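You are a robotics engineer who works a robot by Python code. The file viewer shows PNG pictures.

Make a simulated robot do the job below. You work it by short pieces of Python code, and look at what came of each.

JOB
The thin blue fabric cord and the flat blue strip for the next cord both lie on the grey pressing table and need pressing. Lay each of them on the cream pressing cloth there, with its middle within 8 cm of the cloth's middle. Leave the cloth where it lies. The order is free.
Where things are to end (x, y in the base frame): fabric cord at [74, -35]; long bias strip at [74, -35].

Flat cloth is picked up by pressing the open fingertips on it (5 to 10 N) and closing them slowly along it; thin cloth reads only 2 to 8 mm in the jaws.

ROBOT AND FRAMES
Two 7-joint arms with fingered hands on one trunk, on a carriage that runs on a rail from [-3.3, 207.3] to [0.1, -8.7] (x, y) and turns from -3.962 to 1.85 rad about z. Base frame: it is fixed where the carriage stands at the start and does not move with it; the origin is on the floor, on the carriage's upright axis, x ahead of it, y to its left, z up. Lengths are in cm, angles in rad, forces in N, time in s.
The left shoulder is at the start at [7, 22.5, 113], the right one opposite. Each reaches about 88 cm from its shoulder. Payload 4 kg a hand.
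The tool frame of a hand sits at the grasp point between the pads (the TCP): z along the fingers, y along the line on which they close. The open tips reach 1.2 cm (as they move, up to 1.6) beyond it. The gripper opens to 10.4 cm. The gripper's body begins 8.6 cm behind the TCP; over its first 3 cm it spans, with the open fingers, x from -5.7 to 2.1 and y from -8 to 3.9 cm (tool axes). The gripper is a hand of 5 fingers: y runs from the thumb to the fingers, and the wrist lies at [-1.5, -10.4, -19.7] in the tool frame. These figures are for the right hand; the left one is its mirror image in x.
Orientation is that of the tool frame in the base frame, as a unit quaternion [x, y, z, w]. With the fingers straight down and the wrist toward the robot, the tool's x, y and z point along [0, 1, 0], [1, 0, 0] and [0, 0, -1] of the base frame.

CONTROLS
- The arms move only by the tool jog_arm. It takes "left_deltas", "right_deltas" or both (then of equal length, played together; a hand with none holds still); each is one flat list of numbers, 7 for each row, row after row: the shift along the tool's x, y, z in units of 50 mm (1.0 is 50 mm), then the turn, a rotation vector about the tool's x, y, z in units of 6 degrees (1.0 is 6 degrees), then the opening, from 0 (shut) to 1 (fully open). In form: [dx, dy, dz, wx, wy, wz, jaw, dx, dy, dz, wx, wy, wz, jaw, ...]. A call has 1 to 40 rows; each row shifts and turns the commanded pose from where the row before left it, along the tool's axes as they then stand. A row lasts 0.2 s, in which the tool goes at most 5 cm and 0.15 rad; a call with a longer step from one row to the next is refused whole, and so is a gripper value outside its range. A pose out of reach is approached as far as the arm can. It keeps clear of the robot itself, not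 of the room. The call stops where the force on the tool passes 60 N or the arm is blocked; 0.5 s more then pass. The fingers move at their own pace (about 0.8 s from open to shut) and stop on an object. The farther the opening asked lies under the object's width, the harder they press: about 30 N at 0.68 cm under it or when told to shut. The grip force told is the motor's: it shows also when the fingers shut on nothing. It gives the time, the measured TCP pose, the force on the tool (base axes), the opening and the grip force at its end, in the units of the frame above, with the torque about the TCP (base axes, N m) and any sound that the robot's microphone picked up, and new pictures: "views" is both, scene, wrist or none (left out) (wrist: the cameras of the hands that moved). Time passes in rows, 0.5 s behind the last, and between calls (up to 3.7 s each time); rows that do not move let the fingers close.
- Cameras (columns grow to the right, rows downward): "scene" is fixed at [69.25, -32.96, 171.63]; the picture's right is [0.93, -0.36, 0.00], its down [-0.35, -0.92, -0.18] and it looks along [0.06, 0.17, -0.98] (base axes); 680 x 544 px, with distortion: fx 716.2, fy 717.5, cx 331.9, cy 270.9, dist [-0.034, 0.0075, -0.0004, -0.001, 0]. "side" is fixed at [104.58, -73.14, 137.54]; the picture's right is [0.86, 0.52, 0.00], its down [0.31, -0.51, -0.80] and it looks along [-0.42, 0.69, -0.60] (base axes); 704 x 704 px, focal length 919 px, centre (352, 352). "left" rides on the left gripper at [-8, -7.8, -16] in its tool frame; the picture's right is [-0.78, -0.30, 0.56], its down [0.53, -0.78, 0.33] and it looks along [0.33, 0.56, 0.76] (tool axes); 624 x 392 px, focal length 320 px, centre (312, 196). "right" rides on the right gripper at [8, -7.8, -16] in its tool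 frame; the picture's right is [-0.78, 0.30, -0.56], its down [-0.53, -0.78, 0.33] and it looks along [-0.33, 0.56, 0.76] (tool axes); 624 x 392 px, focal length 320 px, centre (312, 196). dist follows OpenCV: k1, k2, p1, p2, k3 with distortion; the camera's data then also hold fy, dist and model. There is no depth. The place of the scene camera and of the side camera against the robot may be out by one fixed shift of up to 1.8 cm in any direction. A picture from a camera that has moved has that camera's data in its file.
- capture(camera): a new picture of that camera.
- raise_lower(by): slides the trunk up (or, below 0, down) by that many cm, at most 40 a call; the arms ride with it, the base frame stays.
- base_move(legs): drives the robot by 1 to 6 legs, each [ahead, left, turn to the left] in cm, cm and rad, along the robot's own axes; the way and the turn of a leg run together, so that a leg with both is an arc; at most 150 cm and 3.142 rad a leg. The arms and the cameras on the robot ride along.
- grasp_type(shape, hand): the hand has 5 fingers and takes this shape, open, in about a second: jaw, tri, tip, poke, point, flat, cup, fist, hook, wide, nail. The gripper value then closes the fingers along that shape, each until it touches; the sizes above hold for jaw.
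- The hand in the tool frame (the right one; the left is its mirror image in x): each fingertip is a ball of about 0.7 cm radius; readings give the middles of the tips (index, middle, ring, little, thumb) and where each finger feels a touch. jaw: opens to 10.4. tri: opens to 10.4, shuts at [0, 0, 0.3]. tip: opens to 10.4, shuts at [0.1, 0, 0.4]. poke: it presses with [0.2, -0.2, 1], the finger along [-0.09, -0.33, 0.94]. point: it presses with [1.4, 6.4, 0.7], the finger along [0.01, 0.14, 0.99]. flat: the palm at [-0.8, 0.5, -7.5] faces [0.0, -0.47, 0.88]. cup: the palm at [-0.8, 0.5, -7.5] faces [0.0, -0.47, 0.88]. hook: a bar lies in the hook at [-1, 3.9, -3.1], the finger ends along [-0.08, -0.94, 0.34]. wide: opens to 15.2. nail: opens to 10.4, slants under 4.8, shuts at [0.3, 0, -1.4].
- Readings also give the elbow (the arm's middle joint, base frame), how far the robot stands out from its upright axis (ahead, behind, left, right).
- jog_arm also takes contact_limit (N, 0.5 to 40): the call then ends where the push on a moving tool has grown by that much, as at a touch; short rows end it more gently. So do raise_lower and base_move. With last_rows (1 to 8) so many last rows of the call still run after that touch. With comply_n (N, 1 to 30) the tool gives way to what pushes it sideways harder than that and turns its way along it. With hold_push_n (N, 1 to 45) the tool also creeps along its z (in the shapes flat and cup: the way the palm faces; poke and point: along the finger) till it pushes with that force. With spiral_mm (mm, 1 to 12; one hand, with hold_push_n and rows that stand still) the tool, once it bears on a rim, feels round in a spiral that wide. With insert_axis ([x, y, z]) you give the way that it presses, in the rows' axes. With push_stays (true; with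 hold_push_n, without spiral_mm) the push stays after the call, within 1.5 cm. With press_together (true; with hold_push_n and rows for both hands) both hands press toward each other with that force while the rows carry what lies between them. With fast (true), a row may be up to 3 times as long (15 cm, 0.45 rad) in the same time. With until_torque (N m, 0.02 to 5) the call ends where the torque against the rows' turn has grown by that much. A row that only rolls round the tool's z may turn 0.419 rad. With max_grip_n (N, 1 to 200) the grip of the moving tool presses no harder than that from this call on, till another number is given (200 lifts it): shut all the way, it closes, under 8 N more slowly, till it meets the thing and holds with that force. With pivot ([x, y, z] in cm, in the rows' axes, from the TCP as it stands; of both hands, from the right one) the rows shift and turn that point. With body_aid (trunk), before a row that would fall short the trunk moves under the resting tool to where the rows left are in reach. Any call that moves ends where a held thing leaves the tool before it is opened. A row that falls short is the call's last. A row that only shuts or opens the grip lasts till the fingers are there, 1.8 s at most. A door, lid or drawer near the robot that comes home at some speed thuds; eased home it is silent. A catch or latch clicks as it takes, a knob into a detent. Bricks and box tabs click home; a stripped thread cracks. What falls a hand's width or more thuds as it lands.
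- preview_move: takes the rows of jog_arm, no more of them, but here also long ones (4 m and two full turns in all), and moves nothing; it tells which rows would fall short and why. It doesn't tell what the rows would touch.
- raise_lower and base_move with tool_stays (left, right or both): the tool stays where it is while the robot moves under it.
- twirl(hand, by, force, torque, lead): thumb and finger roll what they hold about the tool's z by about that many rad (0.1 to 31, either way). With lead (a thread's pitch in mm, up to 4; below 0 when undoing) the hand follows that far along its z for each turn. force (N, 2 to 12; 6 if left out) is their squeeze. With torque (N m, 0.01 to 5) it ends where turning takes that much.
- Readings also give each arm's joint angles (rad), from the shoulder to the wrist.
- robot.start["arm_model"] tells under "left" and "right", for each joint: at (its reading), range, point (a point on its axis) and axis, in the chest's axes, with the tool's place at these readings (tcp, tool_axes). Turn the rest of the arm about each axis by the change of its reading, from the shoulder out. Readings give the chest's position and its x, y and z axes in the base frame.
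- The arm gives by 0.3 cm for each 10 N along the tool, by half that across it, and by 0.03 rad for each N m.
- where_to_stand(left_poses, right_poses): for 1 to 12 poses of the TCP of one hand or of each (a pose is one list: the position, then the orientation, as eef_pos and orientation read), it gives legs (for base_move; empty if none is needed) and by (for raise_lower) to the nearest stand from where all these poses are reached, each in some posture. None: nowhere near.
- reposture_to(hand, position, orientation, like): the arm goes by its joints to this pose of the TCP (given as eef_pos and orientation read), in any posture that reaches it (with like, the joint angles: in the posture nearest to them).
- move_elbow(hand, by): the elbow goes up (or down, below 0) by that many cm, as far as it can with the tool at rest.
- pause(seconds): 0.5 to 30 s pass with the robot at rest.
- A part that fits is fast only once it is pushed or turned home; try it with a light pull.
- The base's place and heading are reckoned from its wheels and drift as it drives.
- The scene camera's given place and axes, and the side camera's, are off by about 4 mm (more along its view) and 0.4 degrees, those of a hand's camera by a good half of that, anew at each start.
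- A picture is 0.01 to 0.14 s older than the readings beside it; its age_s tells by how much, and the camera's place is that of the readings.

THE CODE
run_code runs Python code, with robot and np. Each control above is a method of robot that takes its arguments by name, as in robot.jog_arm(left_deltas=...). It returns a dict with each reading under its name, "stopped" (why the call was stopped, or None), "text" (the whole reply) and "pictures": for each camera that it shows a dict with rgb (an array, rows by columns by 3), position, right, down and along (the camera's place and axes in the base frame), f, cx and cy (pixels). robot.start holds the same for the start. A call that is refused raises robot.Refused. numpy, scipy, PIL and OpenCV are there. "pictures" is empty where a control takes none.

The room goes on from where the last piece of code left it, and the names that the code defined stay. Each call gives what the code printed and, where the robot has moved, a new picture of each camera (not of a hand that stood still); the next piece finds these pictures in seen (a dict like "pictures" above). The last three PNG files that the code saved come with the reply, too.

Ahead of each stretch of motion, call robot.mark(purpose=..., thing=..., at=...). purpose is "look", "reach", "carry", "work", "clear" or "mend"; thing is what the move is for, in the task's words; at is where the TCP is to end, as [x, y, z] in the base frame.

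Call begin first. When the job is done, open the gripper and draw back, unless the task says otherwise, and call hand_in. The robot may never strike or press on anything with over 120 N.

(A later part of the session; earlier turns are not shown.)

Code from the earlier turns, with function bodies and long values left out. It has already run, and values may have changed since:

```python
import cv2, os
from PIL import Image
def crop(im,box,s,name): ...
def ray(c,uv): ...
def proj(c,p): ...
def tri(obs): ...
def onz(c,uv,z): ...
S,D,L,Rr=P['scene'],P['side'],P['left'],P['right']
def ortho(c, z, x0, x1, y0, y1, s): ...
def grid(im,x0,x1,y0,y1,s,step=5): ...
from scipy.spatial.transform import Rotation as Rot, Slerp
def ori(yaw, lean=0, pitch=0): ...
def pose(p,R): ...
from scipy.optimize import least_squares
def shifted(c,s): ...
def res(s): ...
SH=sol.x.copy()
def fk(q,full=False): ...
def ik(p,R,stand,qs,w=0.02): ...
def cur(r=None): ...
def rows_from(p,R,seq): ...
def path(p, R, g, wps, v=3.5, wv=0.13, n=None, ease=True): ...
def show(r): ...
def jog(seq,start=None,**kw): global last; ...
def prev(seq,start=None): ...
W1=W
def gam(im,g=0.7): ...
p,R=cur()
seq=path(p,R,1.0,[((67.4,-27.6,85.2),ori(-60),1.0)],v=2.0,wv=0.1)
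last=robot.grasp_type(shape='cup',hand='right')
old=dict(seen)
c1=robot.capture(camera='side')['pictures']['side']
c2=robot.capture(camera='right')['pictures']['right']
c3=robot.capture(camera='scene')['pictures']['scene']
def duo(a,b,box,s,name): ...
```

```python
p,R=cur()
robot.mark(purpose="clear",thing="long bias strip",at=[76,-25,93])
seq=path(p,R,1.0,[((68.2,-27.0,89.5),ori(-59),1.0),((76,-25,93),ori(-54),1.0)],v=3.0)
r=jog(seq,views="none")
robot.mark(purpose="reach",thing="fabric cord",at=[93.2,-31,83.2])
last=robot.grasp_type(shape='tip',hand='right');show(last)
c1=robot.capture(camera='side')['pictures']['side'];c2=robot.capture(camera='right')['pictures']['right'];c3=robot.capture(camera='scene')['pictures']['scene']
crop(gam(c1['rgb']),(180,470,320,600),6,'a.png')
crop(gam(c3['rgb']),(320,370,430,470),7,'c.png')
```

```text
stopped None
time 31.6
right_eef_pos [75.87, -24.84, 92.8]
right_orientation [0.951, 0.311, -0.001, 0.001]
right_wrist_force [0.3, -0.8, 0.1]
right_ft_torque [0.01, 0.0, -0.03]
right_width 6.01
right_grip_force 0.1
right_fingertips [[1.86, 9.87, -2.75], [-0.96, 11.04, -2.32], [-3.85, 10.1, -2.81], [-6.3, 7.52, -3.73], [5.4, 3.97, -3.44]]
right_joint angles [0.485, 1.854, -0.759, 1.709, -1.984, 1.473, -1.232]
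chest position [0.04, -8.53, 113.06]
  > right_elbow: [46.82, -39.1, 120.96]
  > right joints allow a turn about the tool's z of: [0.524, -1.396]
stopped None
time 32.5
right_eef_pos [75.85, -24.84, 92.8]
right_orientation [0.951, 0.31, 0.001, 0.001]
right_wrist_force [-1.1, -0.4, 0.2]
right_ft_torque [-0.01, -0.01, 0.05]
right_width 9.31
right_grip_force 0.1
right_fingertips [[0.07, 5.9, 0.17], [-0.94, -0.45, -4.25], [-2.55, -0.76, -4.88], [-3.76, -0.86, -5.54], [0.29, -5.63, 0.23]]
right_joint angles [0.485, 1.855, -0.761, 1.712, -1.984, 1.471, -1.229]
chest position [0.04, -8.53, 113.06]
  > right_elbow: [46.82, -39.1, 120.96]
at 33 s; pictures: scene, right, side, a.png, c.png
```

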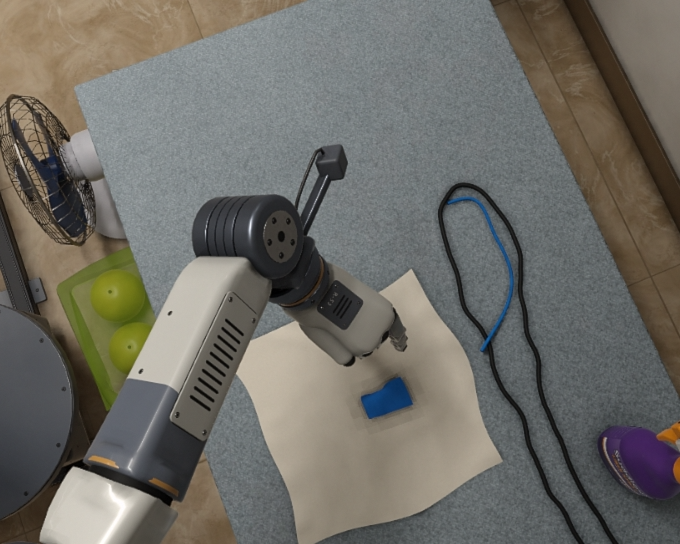

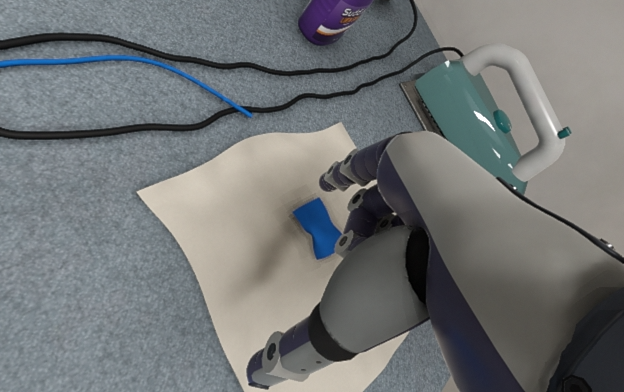

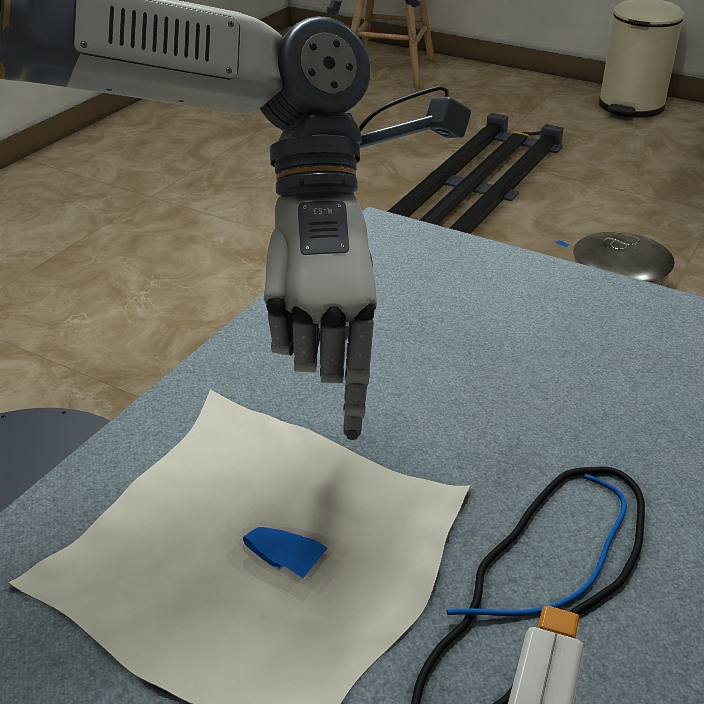

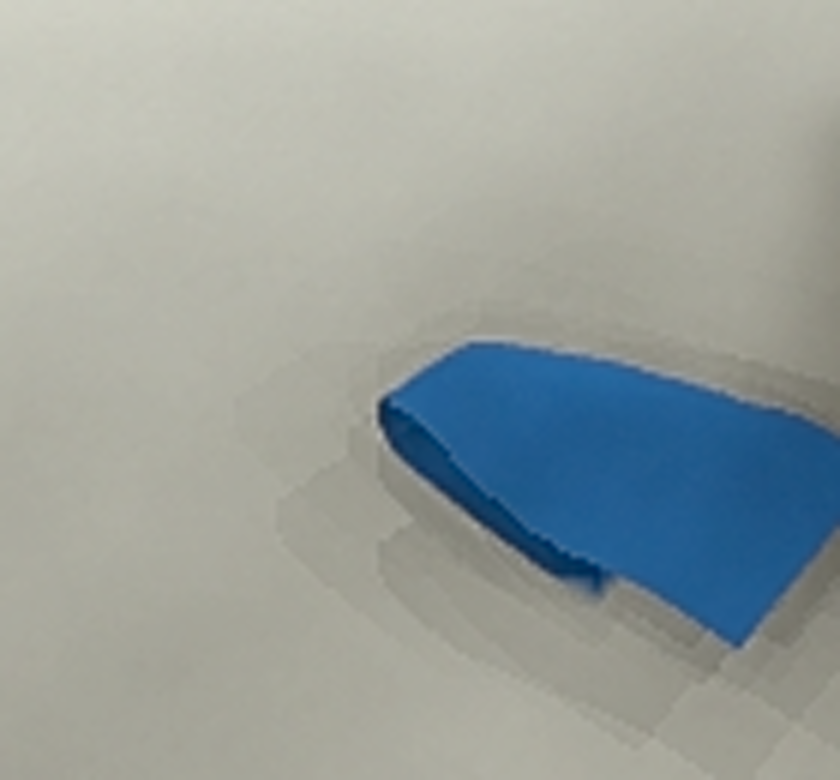

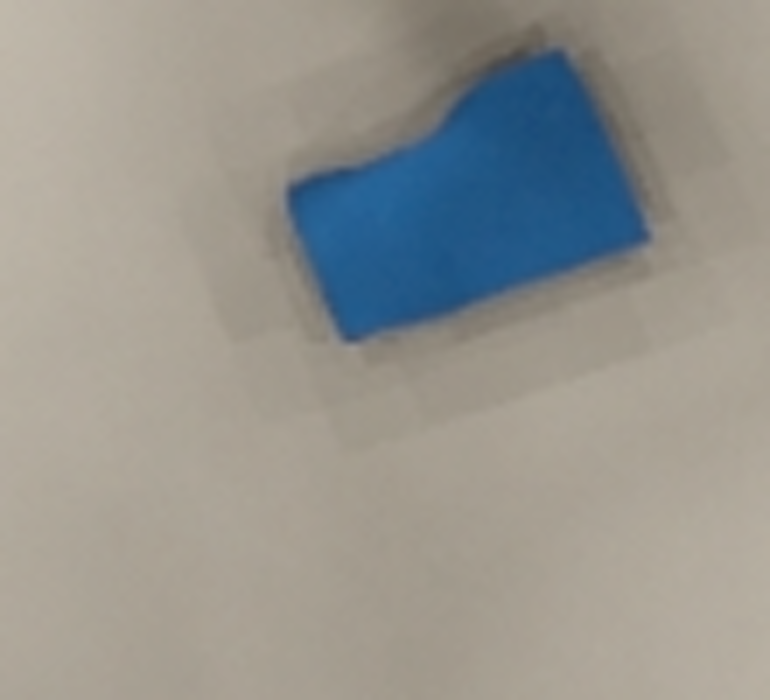

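```python
W=c2;W2=c2
crop(gam(c2['rgb']),(270,180,370,275),9,'a.png')
crop(gam(c1['rgb']),(230,510,340,595),9,'b.png')
crop(gam(c2['rgb']),(100,30,330,150),5,'c.png')
# refit shift of the fixed cameras in the present frame
pts2={'c1':[(S,(411.5,269)),(D,(470.5,486)),(W2,(136,191.5)),(W1,(261,53))],
'c4':[(S,(502.5,461)),(W2,(340.5,122.5)),(W1,(411,57.5))],
'end':[(S,(481.5,351)),(D,(447,611.5)),(W2,(251.5,116)),(W1,(345,26))],
'fa':[(S,(304.5,274)),(D,(363,409)),(W1,(273.5,198.5))],
'na':[(S,(237,244.5)),(D,(339.5,348)),(W1,(222,327.5))]}
def res2(s):
    out=[]
    for k,o in pts2.items():
        oo=[(shifted(c,s[:3]) if c is S else shifted(c,s[3:]) if c is D else c,uv) for c,uv in o]
        A=np.zeros((3,3));b=np.zeros(3);RR=[]
        for c,uv in oo:
            o_,d=ray(c,uv);M=np.eye(3)-np.outer(d,d);A+=M;b+=M@o_;RR.append((o_,M))
        p=np.linalg.solve(A,b)
        for o_,M in RR: out+=list(M@(p-o_))
    return np.r_[out,0.1*(s[:3]-s[3:])]
so=least_squares(res2,np.r_[SH,SH]);print(so.x.round(2),np.sqrt((so.fun**2).mean()))
S4,D4=shifted(S,so.x[:3]),shifted(D,so.x[3:])
for k,o in pts2.items(): print(k,tri([(S4 if c is S else D4 if c is D else c,uv) for c,uv in o]))
```

```text
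[ 1.14  1.23 -0.81  0.39  2.05 -0.5 ] 0.036672777451435656
c1 (array([ 85.44, -20.16,  83.38]), [0.02, 0.03, 0.06, 0.05])
c4 (array([ 86.91, -45.6 ,  82.94]), [0.02, 0.12, 0.11])
end (array([ 89.47, -32.65,  83.87]), [0.01, 0.03, 0.08, 0.11])
fa (array([ 72.8 , -16.01,  83.14]), [0.05, 0.04, 0.03])
na (array([66.22, -9.43, 83.27]), [0.02, 0.03, 0.03])
at 33 s; pictures: a.png, b.png, c.png
```

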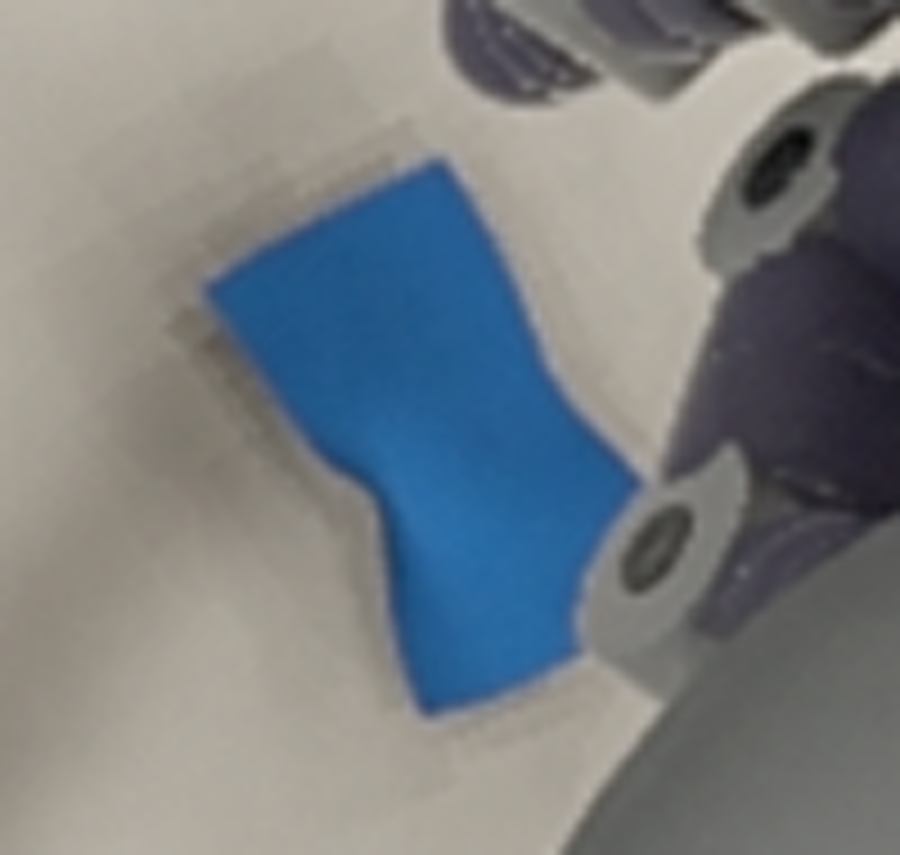

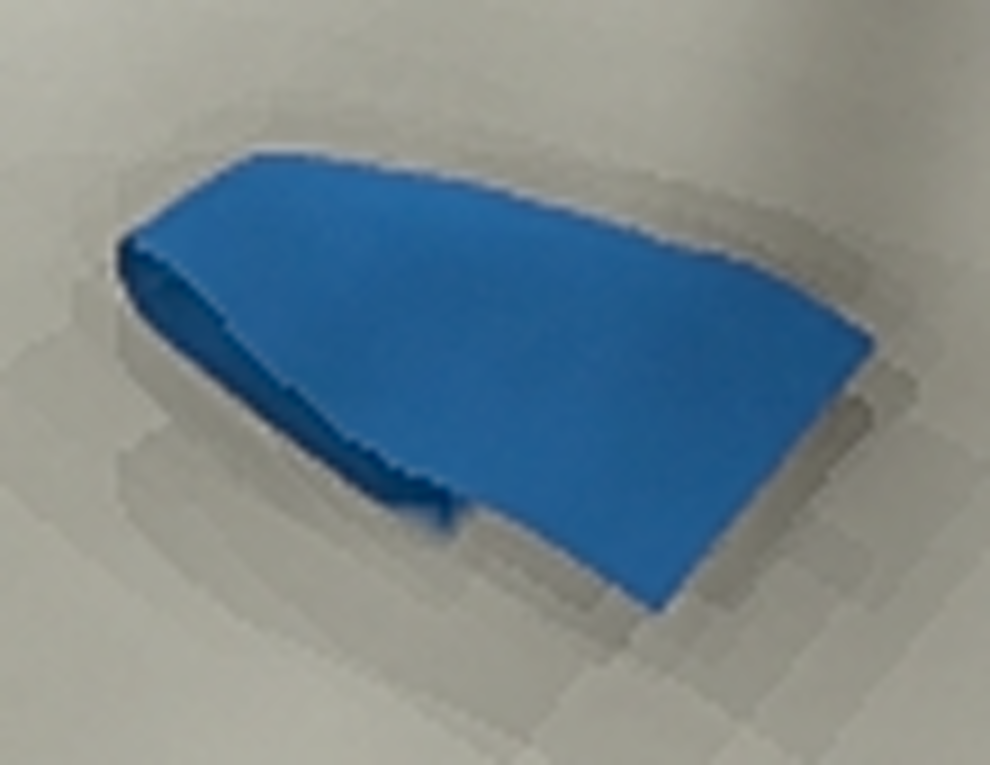

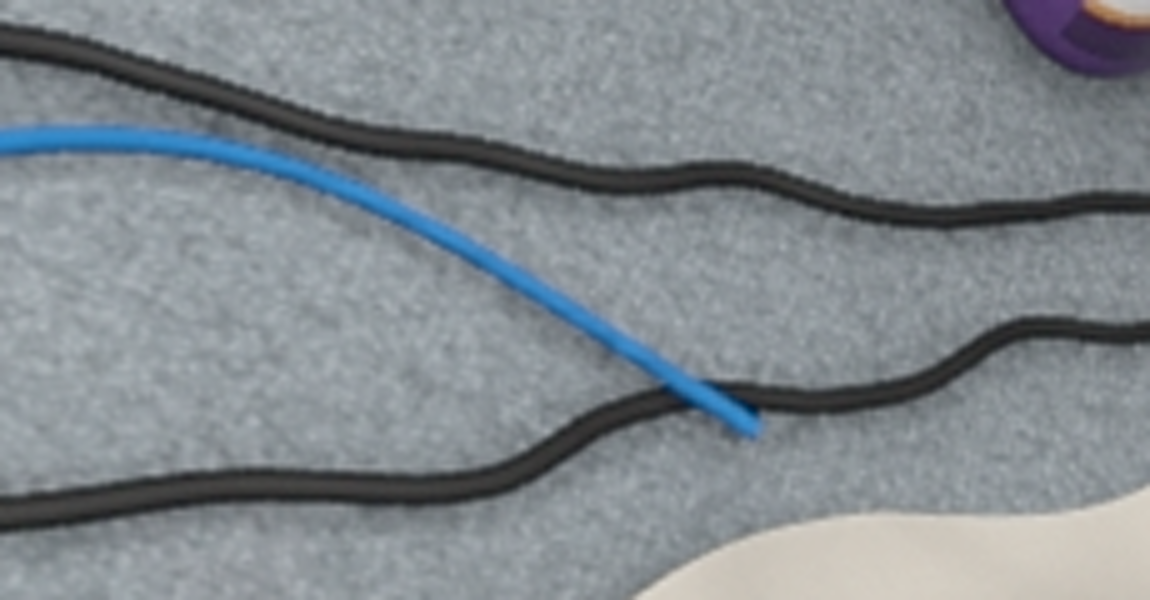

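```python
def adj(c,s,w):
    d=dict(c);Q=Rot.from_rotvec(w)
    d['position']=np.array(c['position'])+s
    for k in ['right','down','along']: d[k]=Q.apply(c[k])
    return d
def wadj(c,x):
    B=np.stack([c['right'],c['down'],c['along']],1)
    return adj(c,B@x[:3],B@x[3:6])
obs={'c1':[('S',(411.5,269)),('D',(470.5,486)),('W2',(136,191.5)),('W1',(261,53))],
'c4':[('S',(502.5,461)),('W2',(340.5,122.5)),('W1',(411,57.5))],
'end':[('S',(481.5,351)),('D',(447,611.5)),('W2',(251.3,115.6)),('W1',(345,26))],
'top':[('S',(447.7,202.6)),('D',(584.5,475.5))],
'c2':[('S',(215.5,350.5)),('D',(210.5,389.5))],
'fa':[('S',(304.5,274)),('D',(362.7,408.7)),('W1',(273.2,198.7))],
'fc':[('S',(293.8,300.7)),('D',(324,417.3))],
'na':[('S',(236.5,243.3)),('D',(339.5,347.5)),('W1',(221.5,327.3))],
'nc':[('S',(228.3,262)),('D',(313.5,353.3)),('W1',(258.5,340.5))],
'e1':[('S',(400.3,376.5)),('D',(326.9,547.8)),('W2',(292.3,211.5))],
'e2':[('S',(412.5,403.7)),('D',(302.5,577.7)),('W2',(318.7,197))],
'f1':[('S',(360.8,396.2)),('D',(258,526.7)),('W2',(316.8,259.3))],
}
zfix={'fa':82.1,'fc':82.1,'na':82.15,'nc':82.15}
names=list(obs)
def cams(x):
    return {'S':adj(S,x[:3]+x[3:6],x[6:9]),'D':adj(D,x[:3]+x[9:12],x[12:15]),'W1':wadj(W1,x[15:21]),'W2':wadj(W2,x[15:21])}
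sig=np.r_[[1.2]*3,[.3]*3,[.005]*3,[.3]*3,[.005]*3,[.15]*3,[.003]*3]
def rb(x):
    C=cams(x);X=x[21:].reshape(-1,3);out=list(x[:21]/sig)
    for n,Xp in zip(names,X):
        for c,uv in obs[n]: out+=list((proj(C[c],Xp)-uv)/0.7)
        if n in zfix: out.append((Xp[2]-zfix[n])/0.12)
    return np.array(out)
C0=cams(np.zeros(21))
x0=np.r_[np.zeros(21),np.concatenate([tri([(C0[c],uv) for c,uv in obs[n]])[0] for n in names])]
sb=least_squares(rb,x0);print(sb.x[:21].round(3),sb.cost)
CC=cams(sb.x);XB=sb.x[:21]
for n,Xp in zip(names,sb.x[21:].reshape(-1,3)): print(n,Xp.round(2))
# cord centre line by scene+side
def blue(im):
    f=im.astype(float);return (f[...,2]-f[...,0])/(f.sum(-1)+30)
from scipy.ndimage import map_coordinates
bS=blue(S['rgb']);bD=blue(D['rgb']);bW=blue(W2['rgb'])
for v in range(300,350,6):
    row=np.clip(bS[v,470:525]-0.12,0,None);u=470+(row*np.arange(55)).sum()/row.sum()
    zs=np.arange(81.3,84.2,0.05);o=[]
    for c,b in [(CC['D'],bD),(CC['W2'],bW)]:
        w=np.array([max(map_coordinates(b,proj(c,onz(CC['S'],(u,v),z))[::-1,None],order=1)[0]-0.15,0) for z in zs]);o.append((w*zs).sum()/max(w.sum(),1e-9))
    print(v,round(u,1),np.round(o,2),onz(CC['S'],(u,v),o[1]).round(2))
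```

```text
[ 0.687  1.705 -1.624  0.159 -0.26   0.151 -0.007 -0.005  0.004 -0.116
  0.367 -0.252  0.005 -0.004  0.007 -0.203 -0.008  0.357 -0.002 -0.
 -0.004] 51.69807792214166
c1 [ 85.62 -20.36  82.63]
c4 [ 87.13 -45.92  82.31]
end [ 89.73 -32.9   83.19]
top [ 93.02 -14.17  82.5 ]
c2 [ 59.44 -21.27  82.07]
fa [ 72.95 -16.35  82.26]
fc [ 70.51 -18.95  82.06]
na [66.24 -9.64 82.28]
nc [ 64.45 -11.56  82.17]
e1 [ 79.36 -32.24  82.89]
e2 [ 79.55 -35.78  83.26]
f1 [ 73.78 -32.86  82.44]
300 508.3 [ 0.   82.44] [ 95.38 -28.32  82.44]
306 506.4 [82.43 82.45] [ 94.86 -28.93  82.45]
312 503.7 [82.48 82.49] [ 94.24 -29.5   82.49]
318 500.6 [82.56 82.55] [ 93.57 -30.04  82.55]
324 497.4 [82.68 82.63] [ 92.89 -30.59  82.63]
330 493.5 [82.81 82.77] [ 92.12 -31.1   82.77]
336 489.1 [82.9  83.02] [ 91.27 -31.58  83.02]
342 486.9 [83.1  82.93] [ 90.75 -32.16  82.93]
348 483.1 [83.11 83.11] [ 90.   -32.66  83.11]
at 33 s; pictures: none, as the robot has not moved
```

```python
p,R=cur()
Rf=ori(-87)
robot.mark(purpose="mend",thing="long bias strip",at=[78.7,-34.0,83.6])
seq=path(p,R,1.0,[((78.7,-34.0,86.0),Rf,0.5)],v=3.0)
prev(seq)
r=jog(seq,views="both")
def overlay(W,z,box,s,name,idx=(0,4)):
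    p,R=cur();tips=p+R.apply(last['right_fingertips'])
    x0,y0,x1,y1=box
    im=cv2.resize(gam(W['rgb'][y0:y1,x0:x1]),None,fx=s,fy=s,interpolation=cv2.INTER_CUBIC)
    for i in idx:
        t=tips[i]
        for tt,col in [(t,(255,0,0)),(np.r_[t[:2],z],(0,255,0))]:
            u=proj(W,tt);rad=0.7*W['f']/((tt-W['position'])@W['along'])*s
            cv2.circle(im,(int((u[0]+.5-x0)*s),int((u[1]+.5-y0)*s)),int(rad),col,1)
    Image.fromarray(im).save(name)
overlay(last['pictures']['right'],83.1,(220,170,400,350),5,'a.png')
```

```text
every row is in reach
right fingertips at the last pose, as now bent (base frame): [[79.1, -39.9, 85.8], [77.8, -33.7, 90.7], [76.2, -33.5, 91.5], [75.1, -33.5, 92.2], [78.4, -28.1, 85.8]]
stopped None
time 35.2
right_eef_pos [78.8, -34.19, 85.93]
right_orientation [1.0, 0.026, -0.003, -0.001]
right_wrist_force [-0.4, 0.3, -1.0]
right_ft_torque [0.0, -0.02, 0.01]
right_width 5.25
right_grip_force 0.1
right_fingertips [[0.01, 3.3, 0.44], [-0.91, -0.38, -4.71], [-2.44, -0.68, -5.53], [-3.65, -0.86, -6.09], [-0.03, -3.44, 0.25]]
right_joint angles [0.422, 1.656, -0.777, 1.258, -1.944, 1.587, -1.026]
chest position [0.07, -8.53, 113.06]
  > right_elbow: [49.17, -37.24, 115.03]
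  > right joints allow a turn about the tool's z of: [1.047, -1.396]
at 35 s; pictures: scene, right, side, a.png
```

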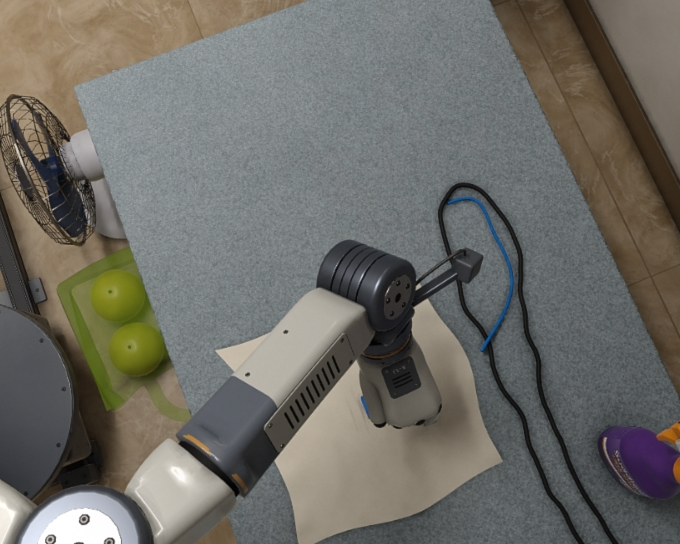

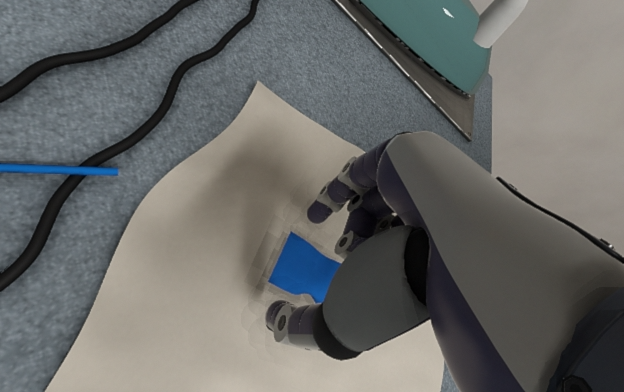

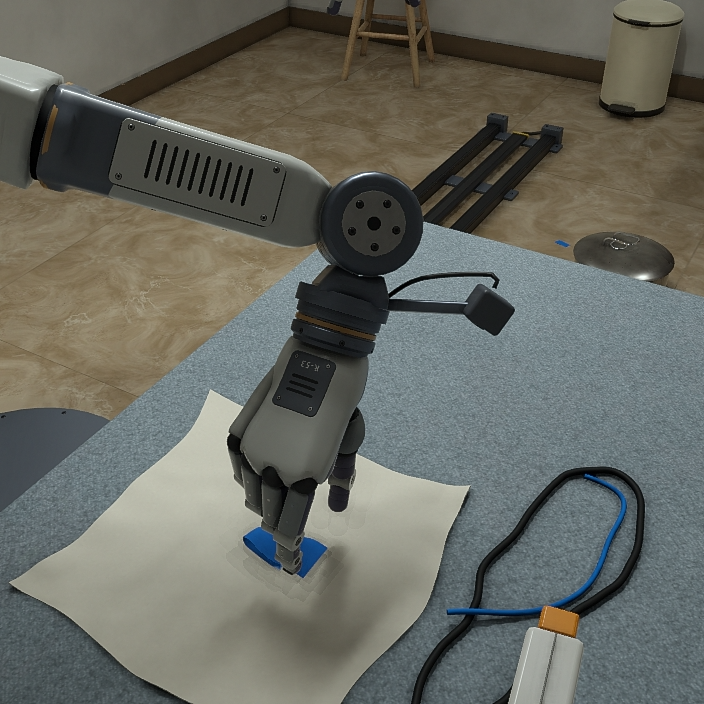

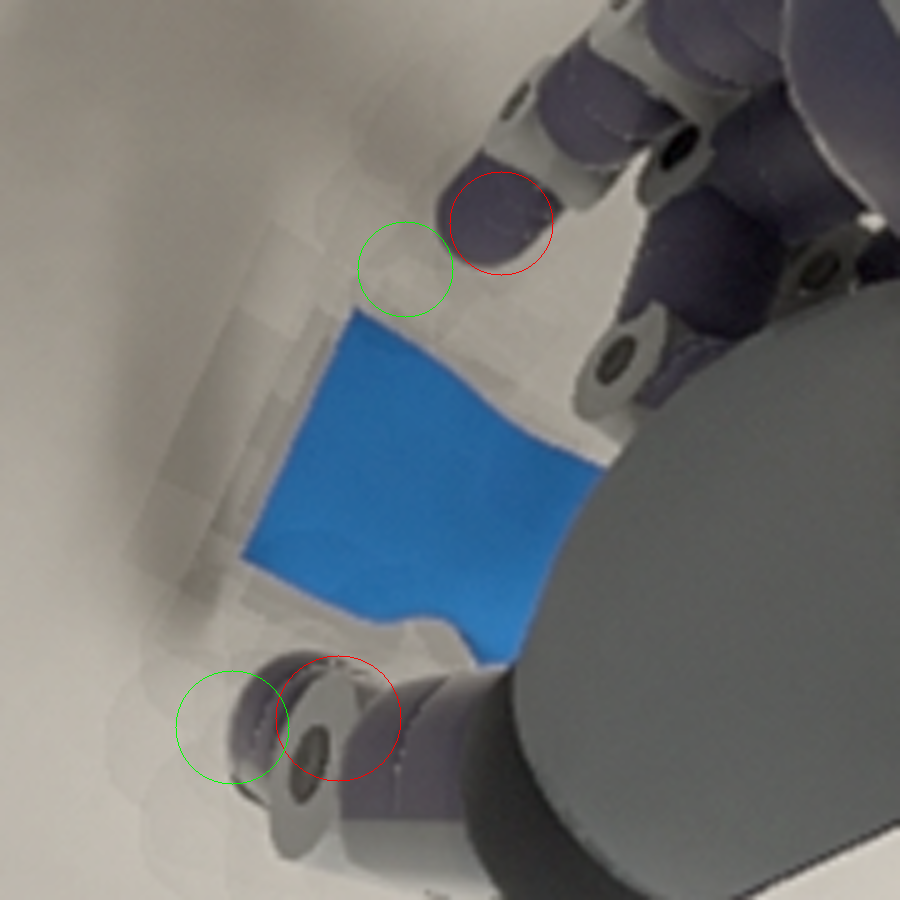

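```python
W3=robot.capture(camera='right')['pictures']['right']
print({a:b for a,b in W3.items() if a!='rgb'})
for nm,uv in [('e1',(268,280.6)),('e2',(290.7,231.2)),('end',(118.5,172.3)),('c4',(257.5,80))]:
    o=[(CC[c],u) for c,u in obs[nm]]
    print(nm,tri(o+[(wadj(W3,XB[15:21]),uv)]),'raw w2w3',tri([(W3,uv),(W2,dict(obs[nm])['W2'])]),'w3+S',tri([(W3,uv),(CC['S'],dict(obs[nm])['S'])]))
```

```text
{'position': array([ 86.71, -26.04, 101.87]), 'right': array([-0.755 , -0.3388,  0.5613]), 'down': array([-0.5775,  0.7489, -0.3248]), 'along': array([-0.3104, -0.5695, -0.7612]), 'f': 320.0, 'cx': 312.0, 'cy': 196.0, 'age_s': 0.021}
e1 (array([ 79.4 , -32.37,  82.95]), [0.14, 0.1, 0.15, 0.31]) raw w2w3 (array([ 79.25, -32.78,  82.57]), [0.05, 0.05]) w3+S (array([ 79.39, -32.41,  83.29]), [0.19, 0.19])
e2 (array([ 79.59, -35.91,  83.37]), [0.2, 0.11, 0.14, 0.32]) raw w2w3 (array([ 79.44, -36.48,  82.99]), [0.07, 0.07]) w3+S (array([ 79.56, -35.9 ,  83.85]), [0.23, 0.23])
end (array([ 89.76, -32.99,  83.24]), [0.13, 0.07, 0.18, 0.08, 0.27]) raw w2w3 (array([ 90.11, -33.52,  82.65]), [0.03, 0.03]) w3+S (array([ 89.64, -32.94,  84.09]), [0.19, 0.19])
c4 (array([ 87.22, -46.03,  82.33]), [0.11, 0.23, 0.09, 0.33]) raw w2w3 (array([ 87.52, -47.75,  81.21]), [0.13, 0.13]) w3+S (array([ 87.21, -45.86,  83.09]), [0.21, 0.21])
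at 35 s; pictures: none, as the robot has not moved
```

```python
p,R=cur()
seq=[((78.6,-34.3,z),Rf,0.5) for z in [85.3,84.7,84.2,83.85,83.6]]
r=jog(seq,contact_limit=2.0,views="both")
overlay(last['pictures']['right'],83.1,(220,170,400,350),5,'a.png')
crop(gam(last['pictures']['side']['rgb']),(230,490,370,620),6,'b.png')
```

```text
stopped None
time 36.7
right_eef_pos [78.56, -34.09, 83.53]
right_orientation [1.0, 0.028, 0.002, 0.001]
right_wrist_force [0.9, -0.2, 0.6]
right_ft_torque [-0.01, 0.01, 0.03]
right_width 5.28
right_grip_force 0.0
right_fingertips [[0.01, 3.3, 0.44], [-0.91, -0.38, -4.71], [-2.44, -0.68, -5.53], [-3.65, -0.86, -6.09], [-0.03, -3.44, 0.25]]
right_joint angles [0.396, 1.639, -0.808, 1.264, -1.946, 1.536, -0.983]
chest position [0.05, -8.53, 113.06]
  > right_elbow: [49.63, -36.78, 114.47]
  > right joints allow a turn about the tool's z of: [1.047, -1.396]
Traceback (most recent call last):
  File "code27", line 6, in <module>
    crop(gam(last['pictures']['side']['rgb']),(230,490,370,620),6,'b.png')
             ~~~~~~~~~~~~~~~~^^^^^^^^
KeyError: 'side'
at 37 s; pictures: scene, right, side, a.png
```

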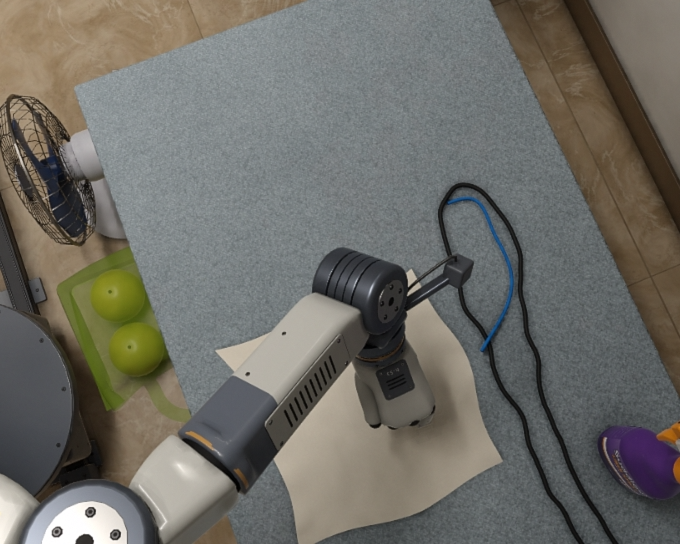

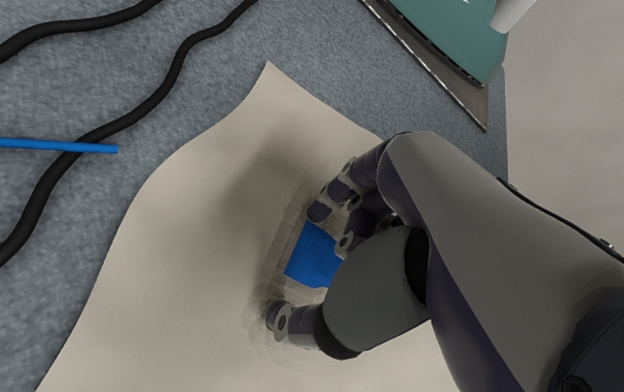

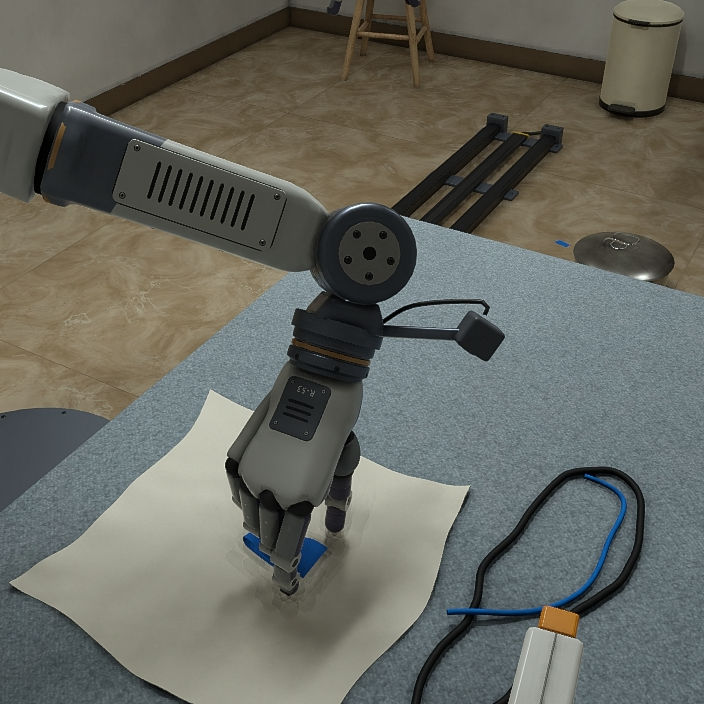

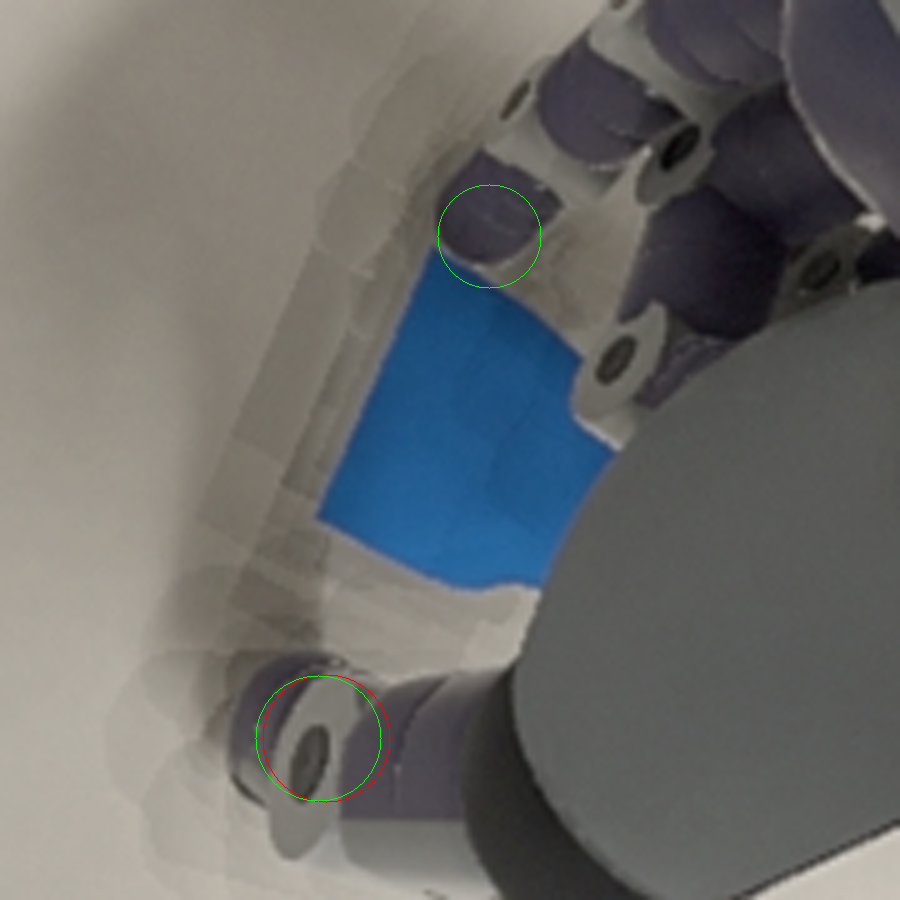

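```python
p,R=cur()
gs=[0.42,0.34,0.26,0.18,0.1,0.0,0.0]
tp=np.array([78.25,-34.45,p[2]])
seq=[(p+(tp-p)*min(1,(i+1)/2),R,g) for i,g in enumerate(gs)]
r=jog(seq,max_grip_n=8,views="both")
def looks(bw=(220,170,400,350),bs=(220,480,370,620)):
    w=robot.capture(camera='right')['pictures']['right'];s=robot.capture(camera='side')['pictures']['side']
    crop(gam(w['rgb']),bw,5,'a.png');crop(gam(s['rgb']),bs,5,'b.png');return w,s
w,s=looks()
```

```text
stopped None
time 39.3
right_eef_pos [78.29, -34.59, 83.72]
right_orientation [1.0, 0.028, 0.002, 0.001]
right_wrist_force [-0.8, 0.0, 0.5]
right_ft_torque [0.0, 0.01, 0.0]
right_width 1.29
right_grip_force 8.3
right_fingertips [[0.2, 0.59, 0.25], [-0.77, -0.37, -5.62], [-2.52, -0.74, -6.32], [-3.52, -0.76, -6.88], [0.1, -0.81, 0.1]]
right_joint angles [0.389, 1.658, -0.824, 1.278, -1.925, 1.52, -0.976]
chest position [0.04, -8.53, 113.06]
  > right_mean force: [-0.1, -0.1, 0.04]
  > right_elbow: [49.19, -37.28, 115.1]
  > right joints allow a turn about the tool's z of: [1.047, -1.396]
at 39 s; pictures: scene, right, side, a.png, b.png
```

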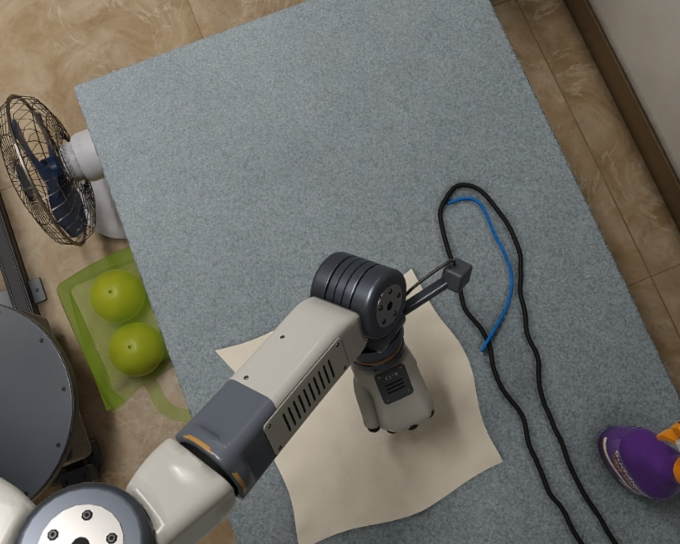

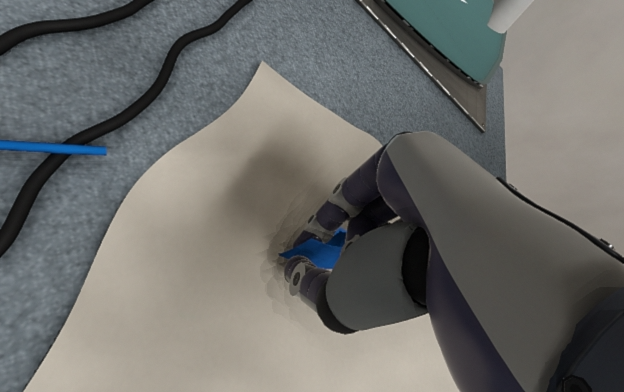

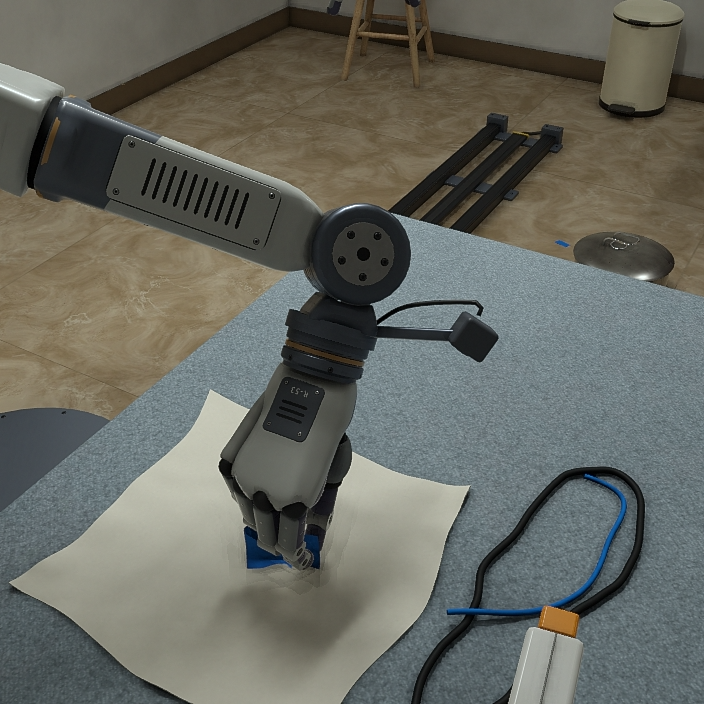

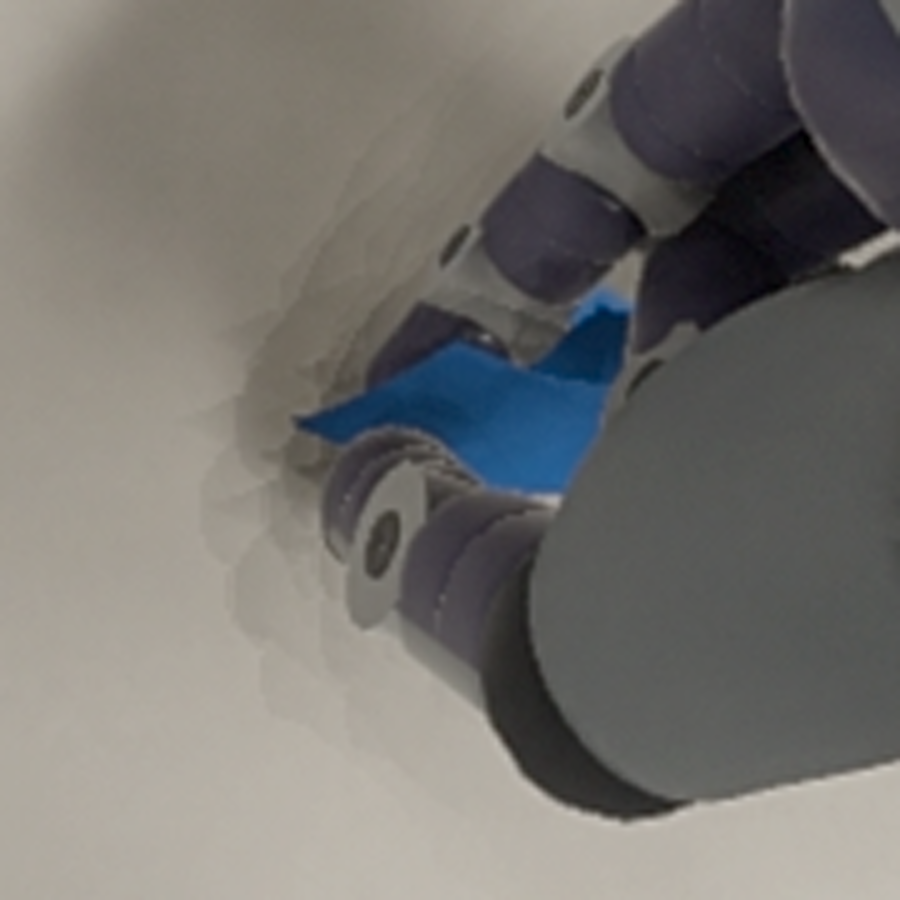

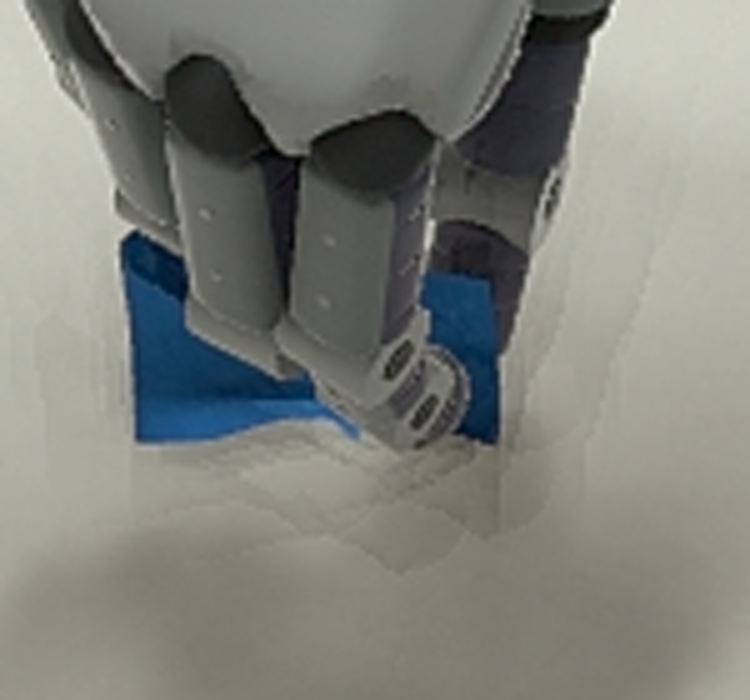

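```python
p,R=cur()
robot.mark(purpose="mend",thing="long bias strip",at=[77.5,-34.6,90.5])
seq=path(p,R,0,[((77.5,-34.6,90.5),R,0)],v=1.5)
r=jog(seq,views="both")
w,s=looks((220,170,420,370),(200,440,370,620))
```

```text
stopped None
time 41.4
right_eef_pos [77.57, -34.55, 90.38]
right_orientation [1.0, 0.028, 0.002, 0.001]
right_wrist_force [0.2, 0.2, 0.1]
right_ft_torque [0.0, 0.05, 0.0]
right_width 0.84
right_grip_force 8.1
right_fingertips [[0.21, 0.45, 0.18], [-0.8, -0.21, -5.86], [-2.52, -0.34, -6.61], [-3.69, -0.52, -7.12], [0.16, -0.75, 0.17]]
right_joint angles [0.445, 1.775, -0.784, 1.36, -1.876, 1.621, -1.019]
chest position [0.1, -8.41, 112.88]
  > right_elbow: [47.72, -38.42, 118.32]
  > right joints allow a turn about the tool's z of: [0.524, -1.396]
at 41 s; pictures: scene, right, side, a.png, b.png
```

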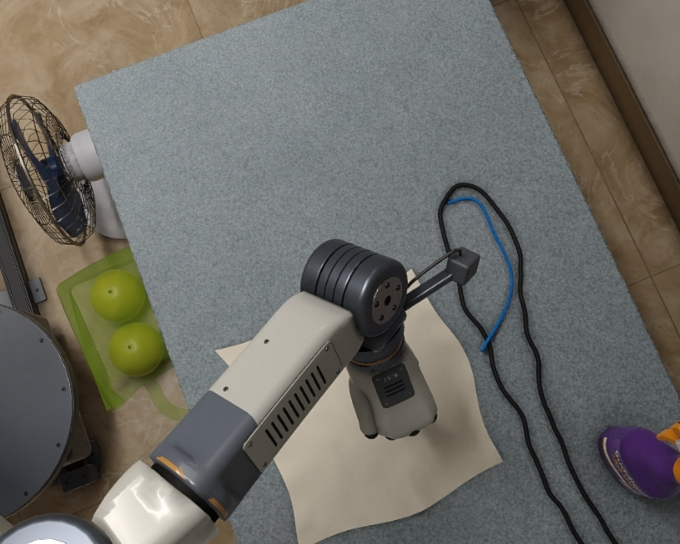

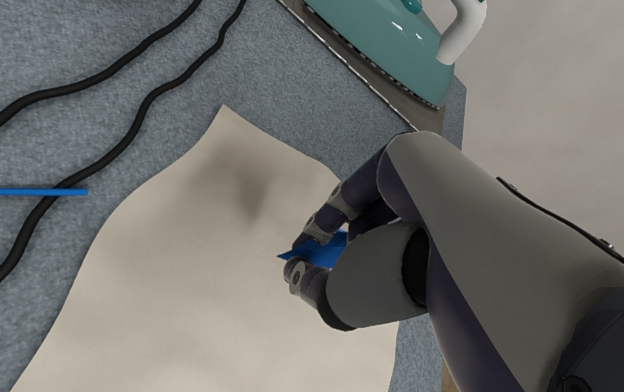

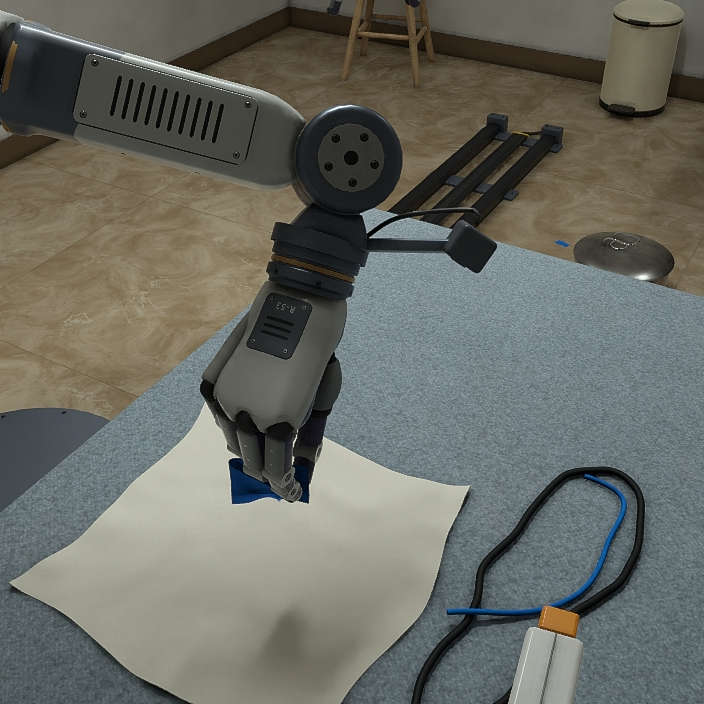

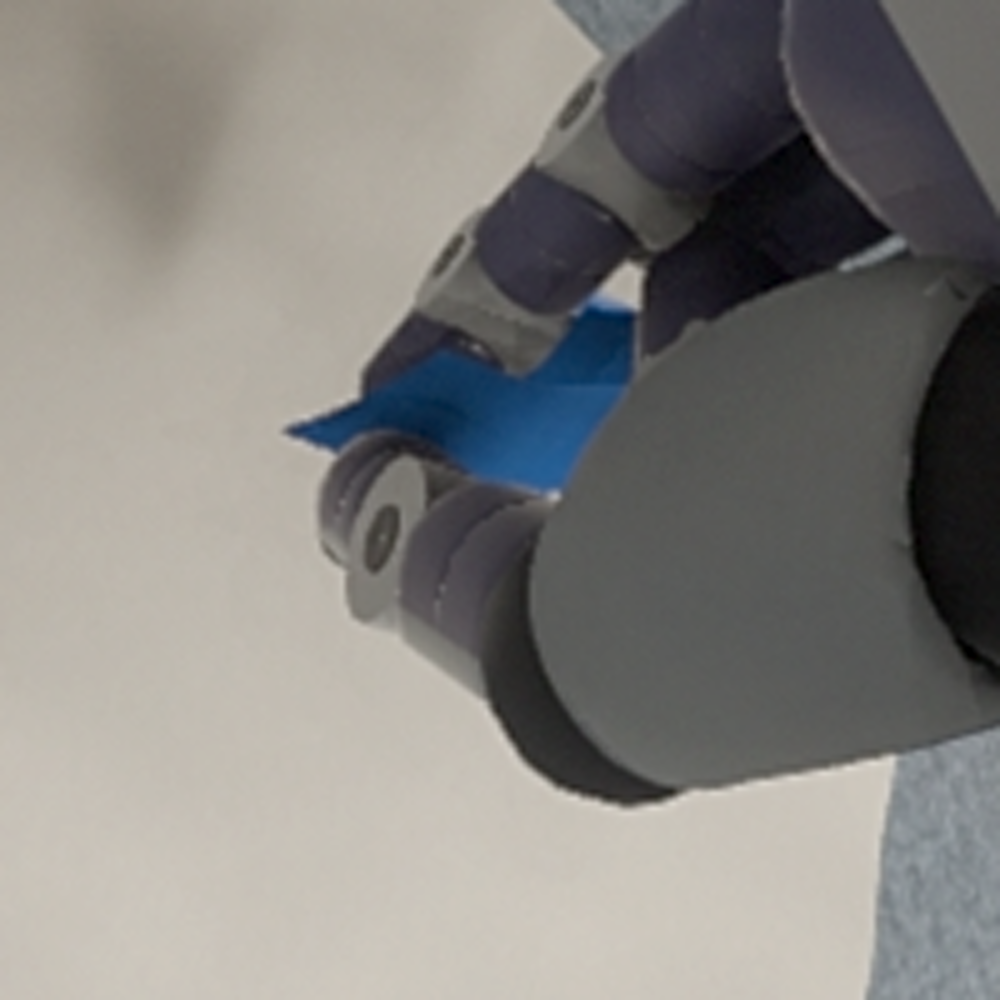

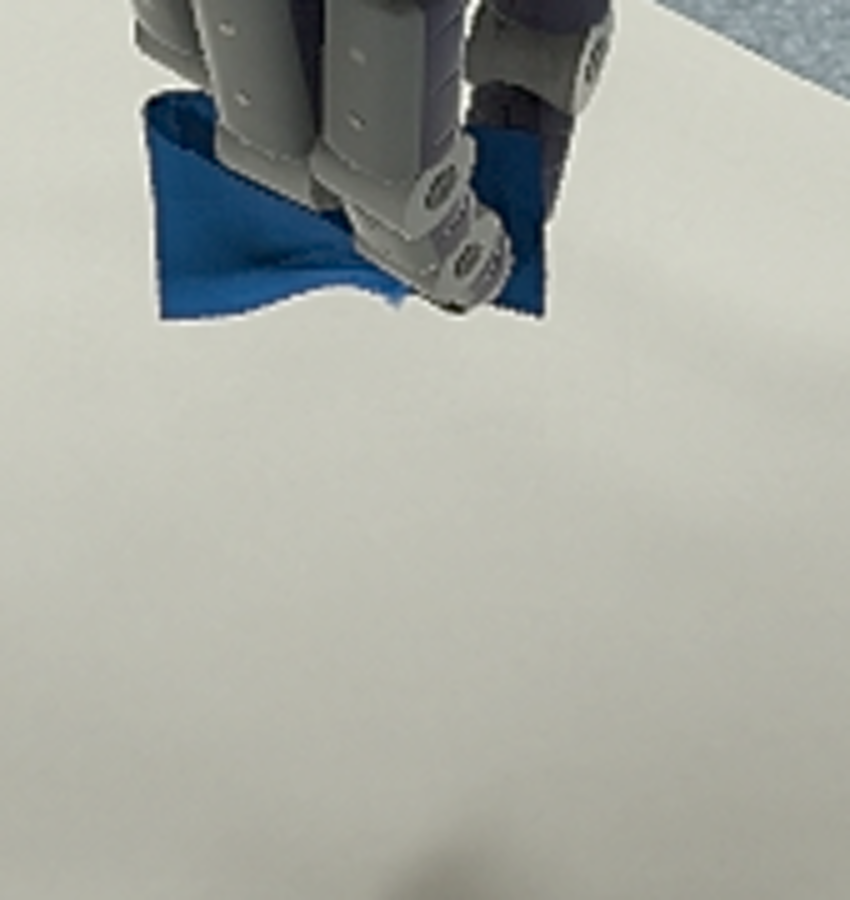

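```python
w=robot.capture(camera='right')['pictures']['right'];s=robot.capture(camera='side')['pictures']['side']
ss=np.mean([robot.capture(camera='side')['pictures']['side']['rgb'].astype(float) for i in range(3)],0)
crop(gam(ss,0.55),(220,445,320,515),11,'a.png')
crop(gam(w['rgb'],0.55),(270,210,370,285),11,'b.png')
```

```text
at 41 s; pictures: a.png, b.png
```

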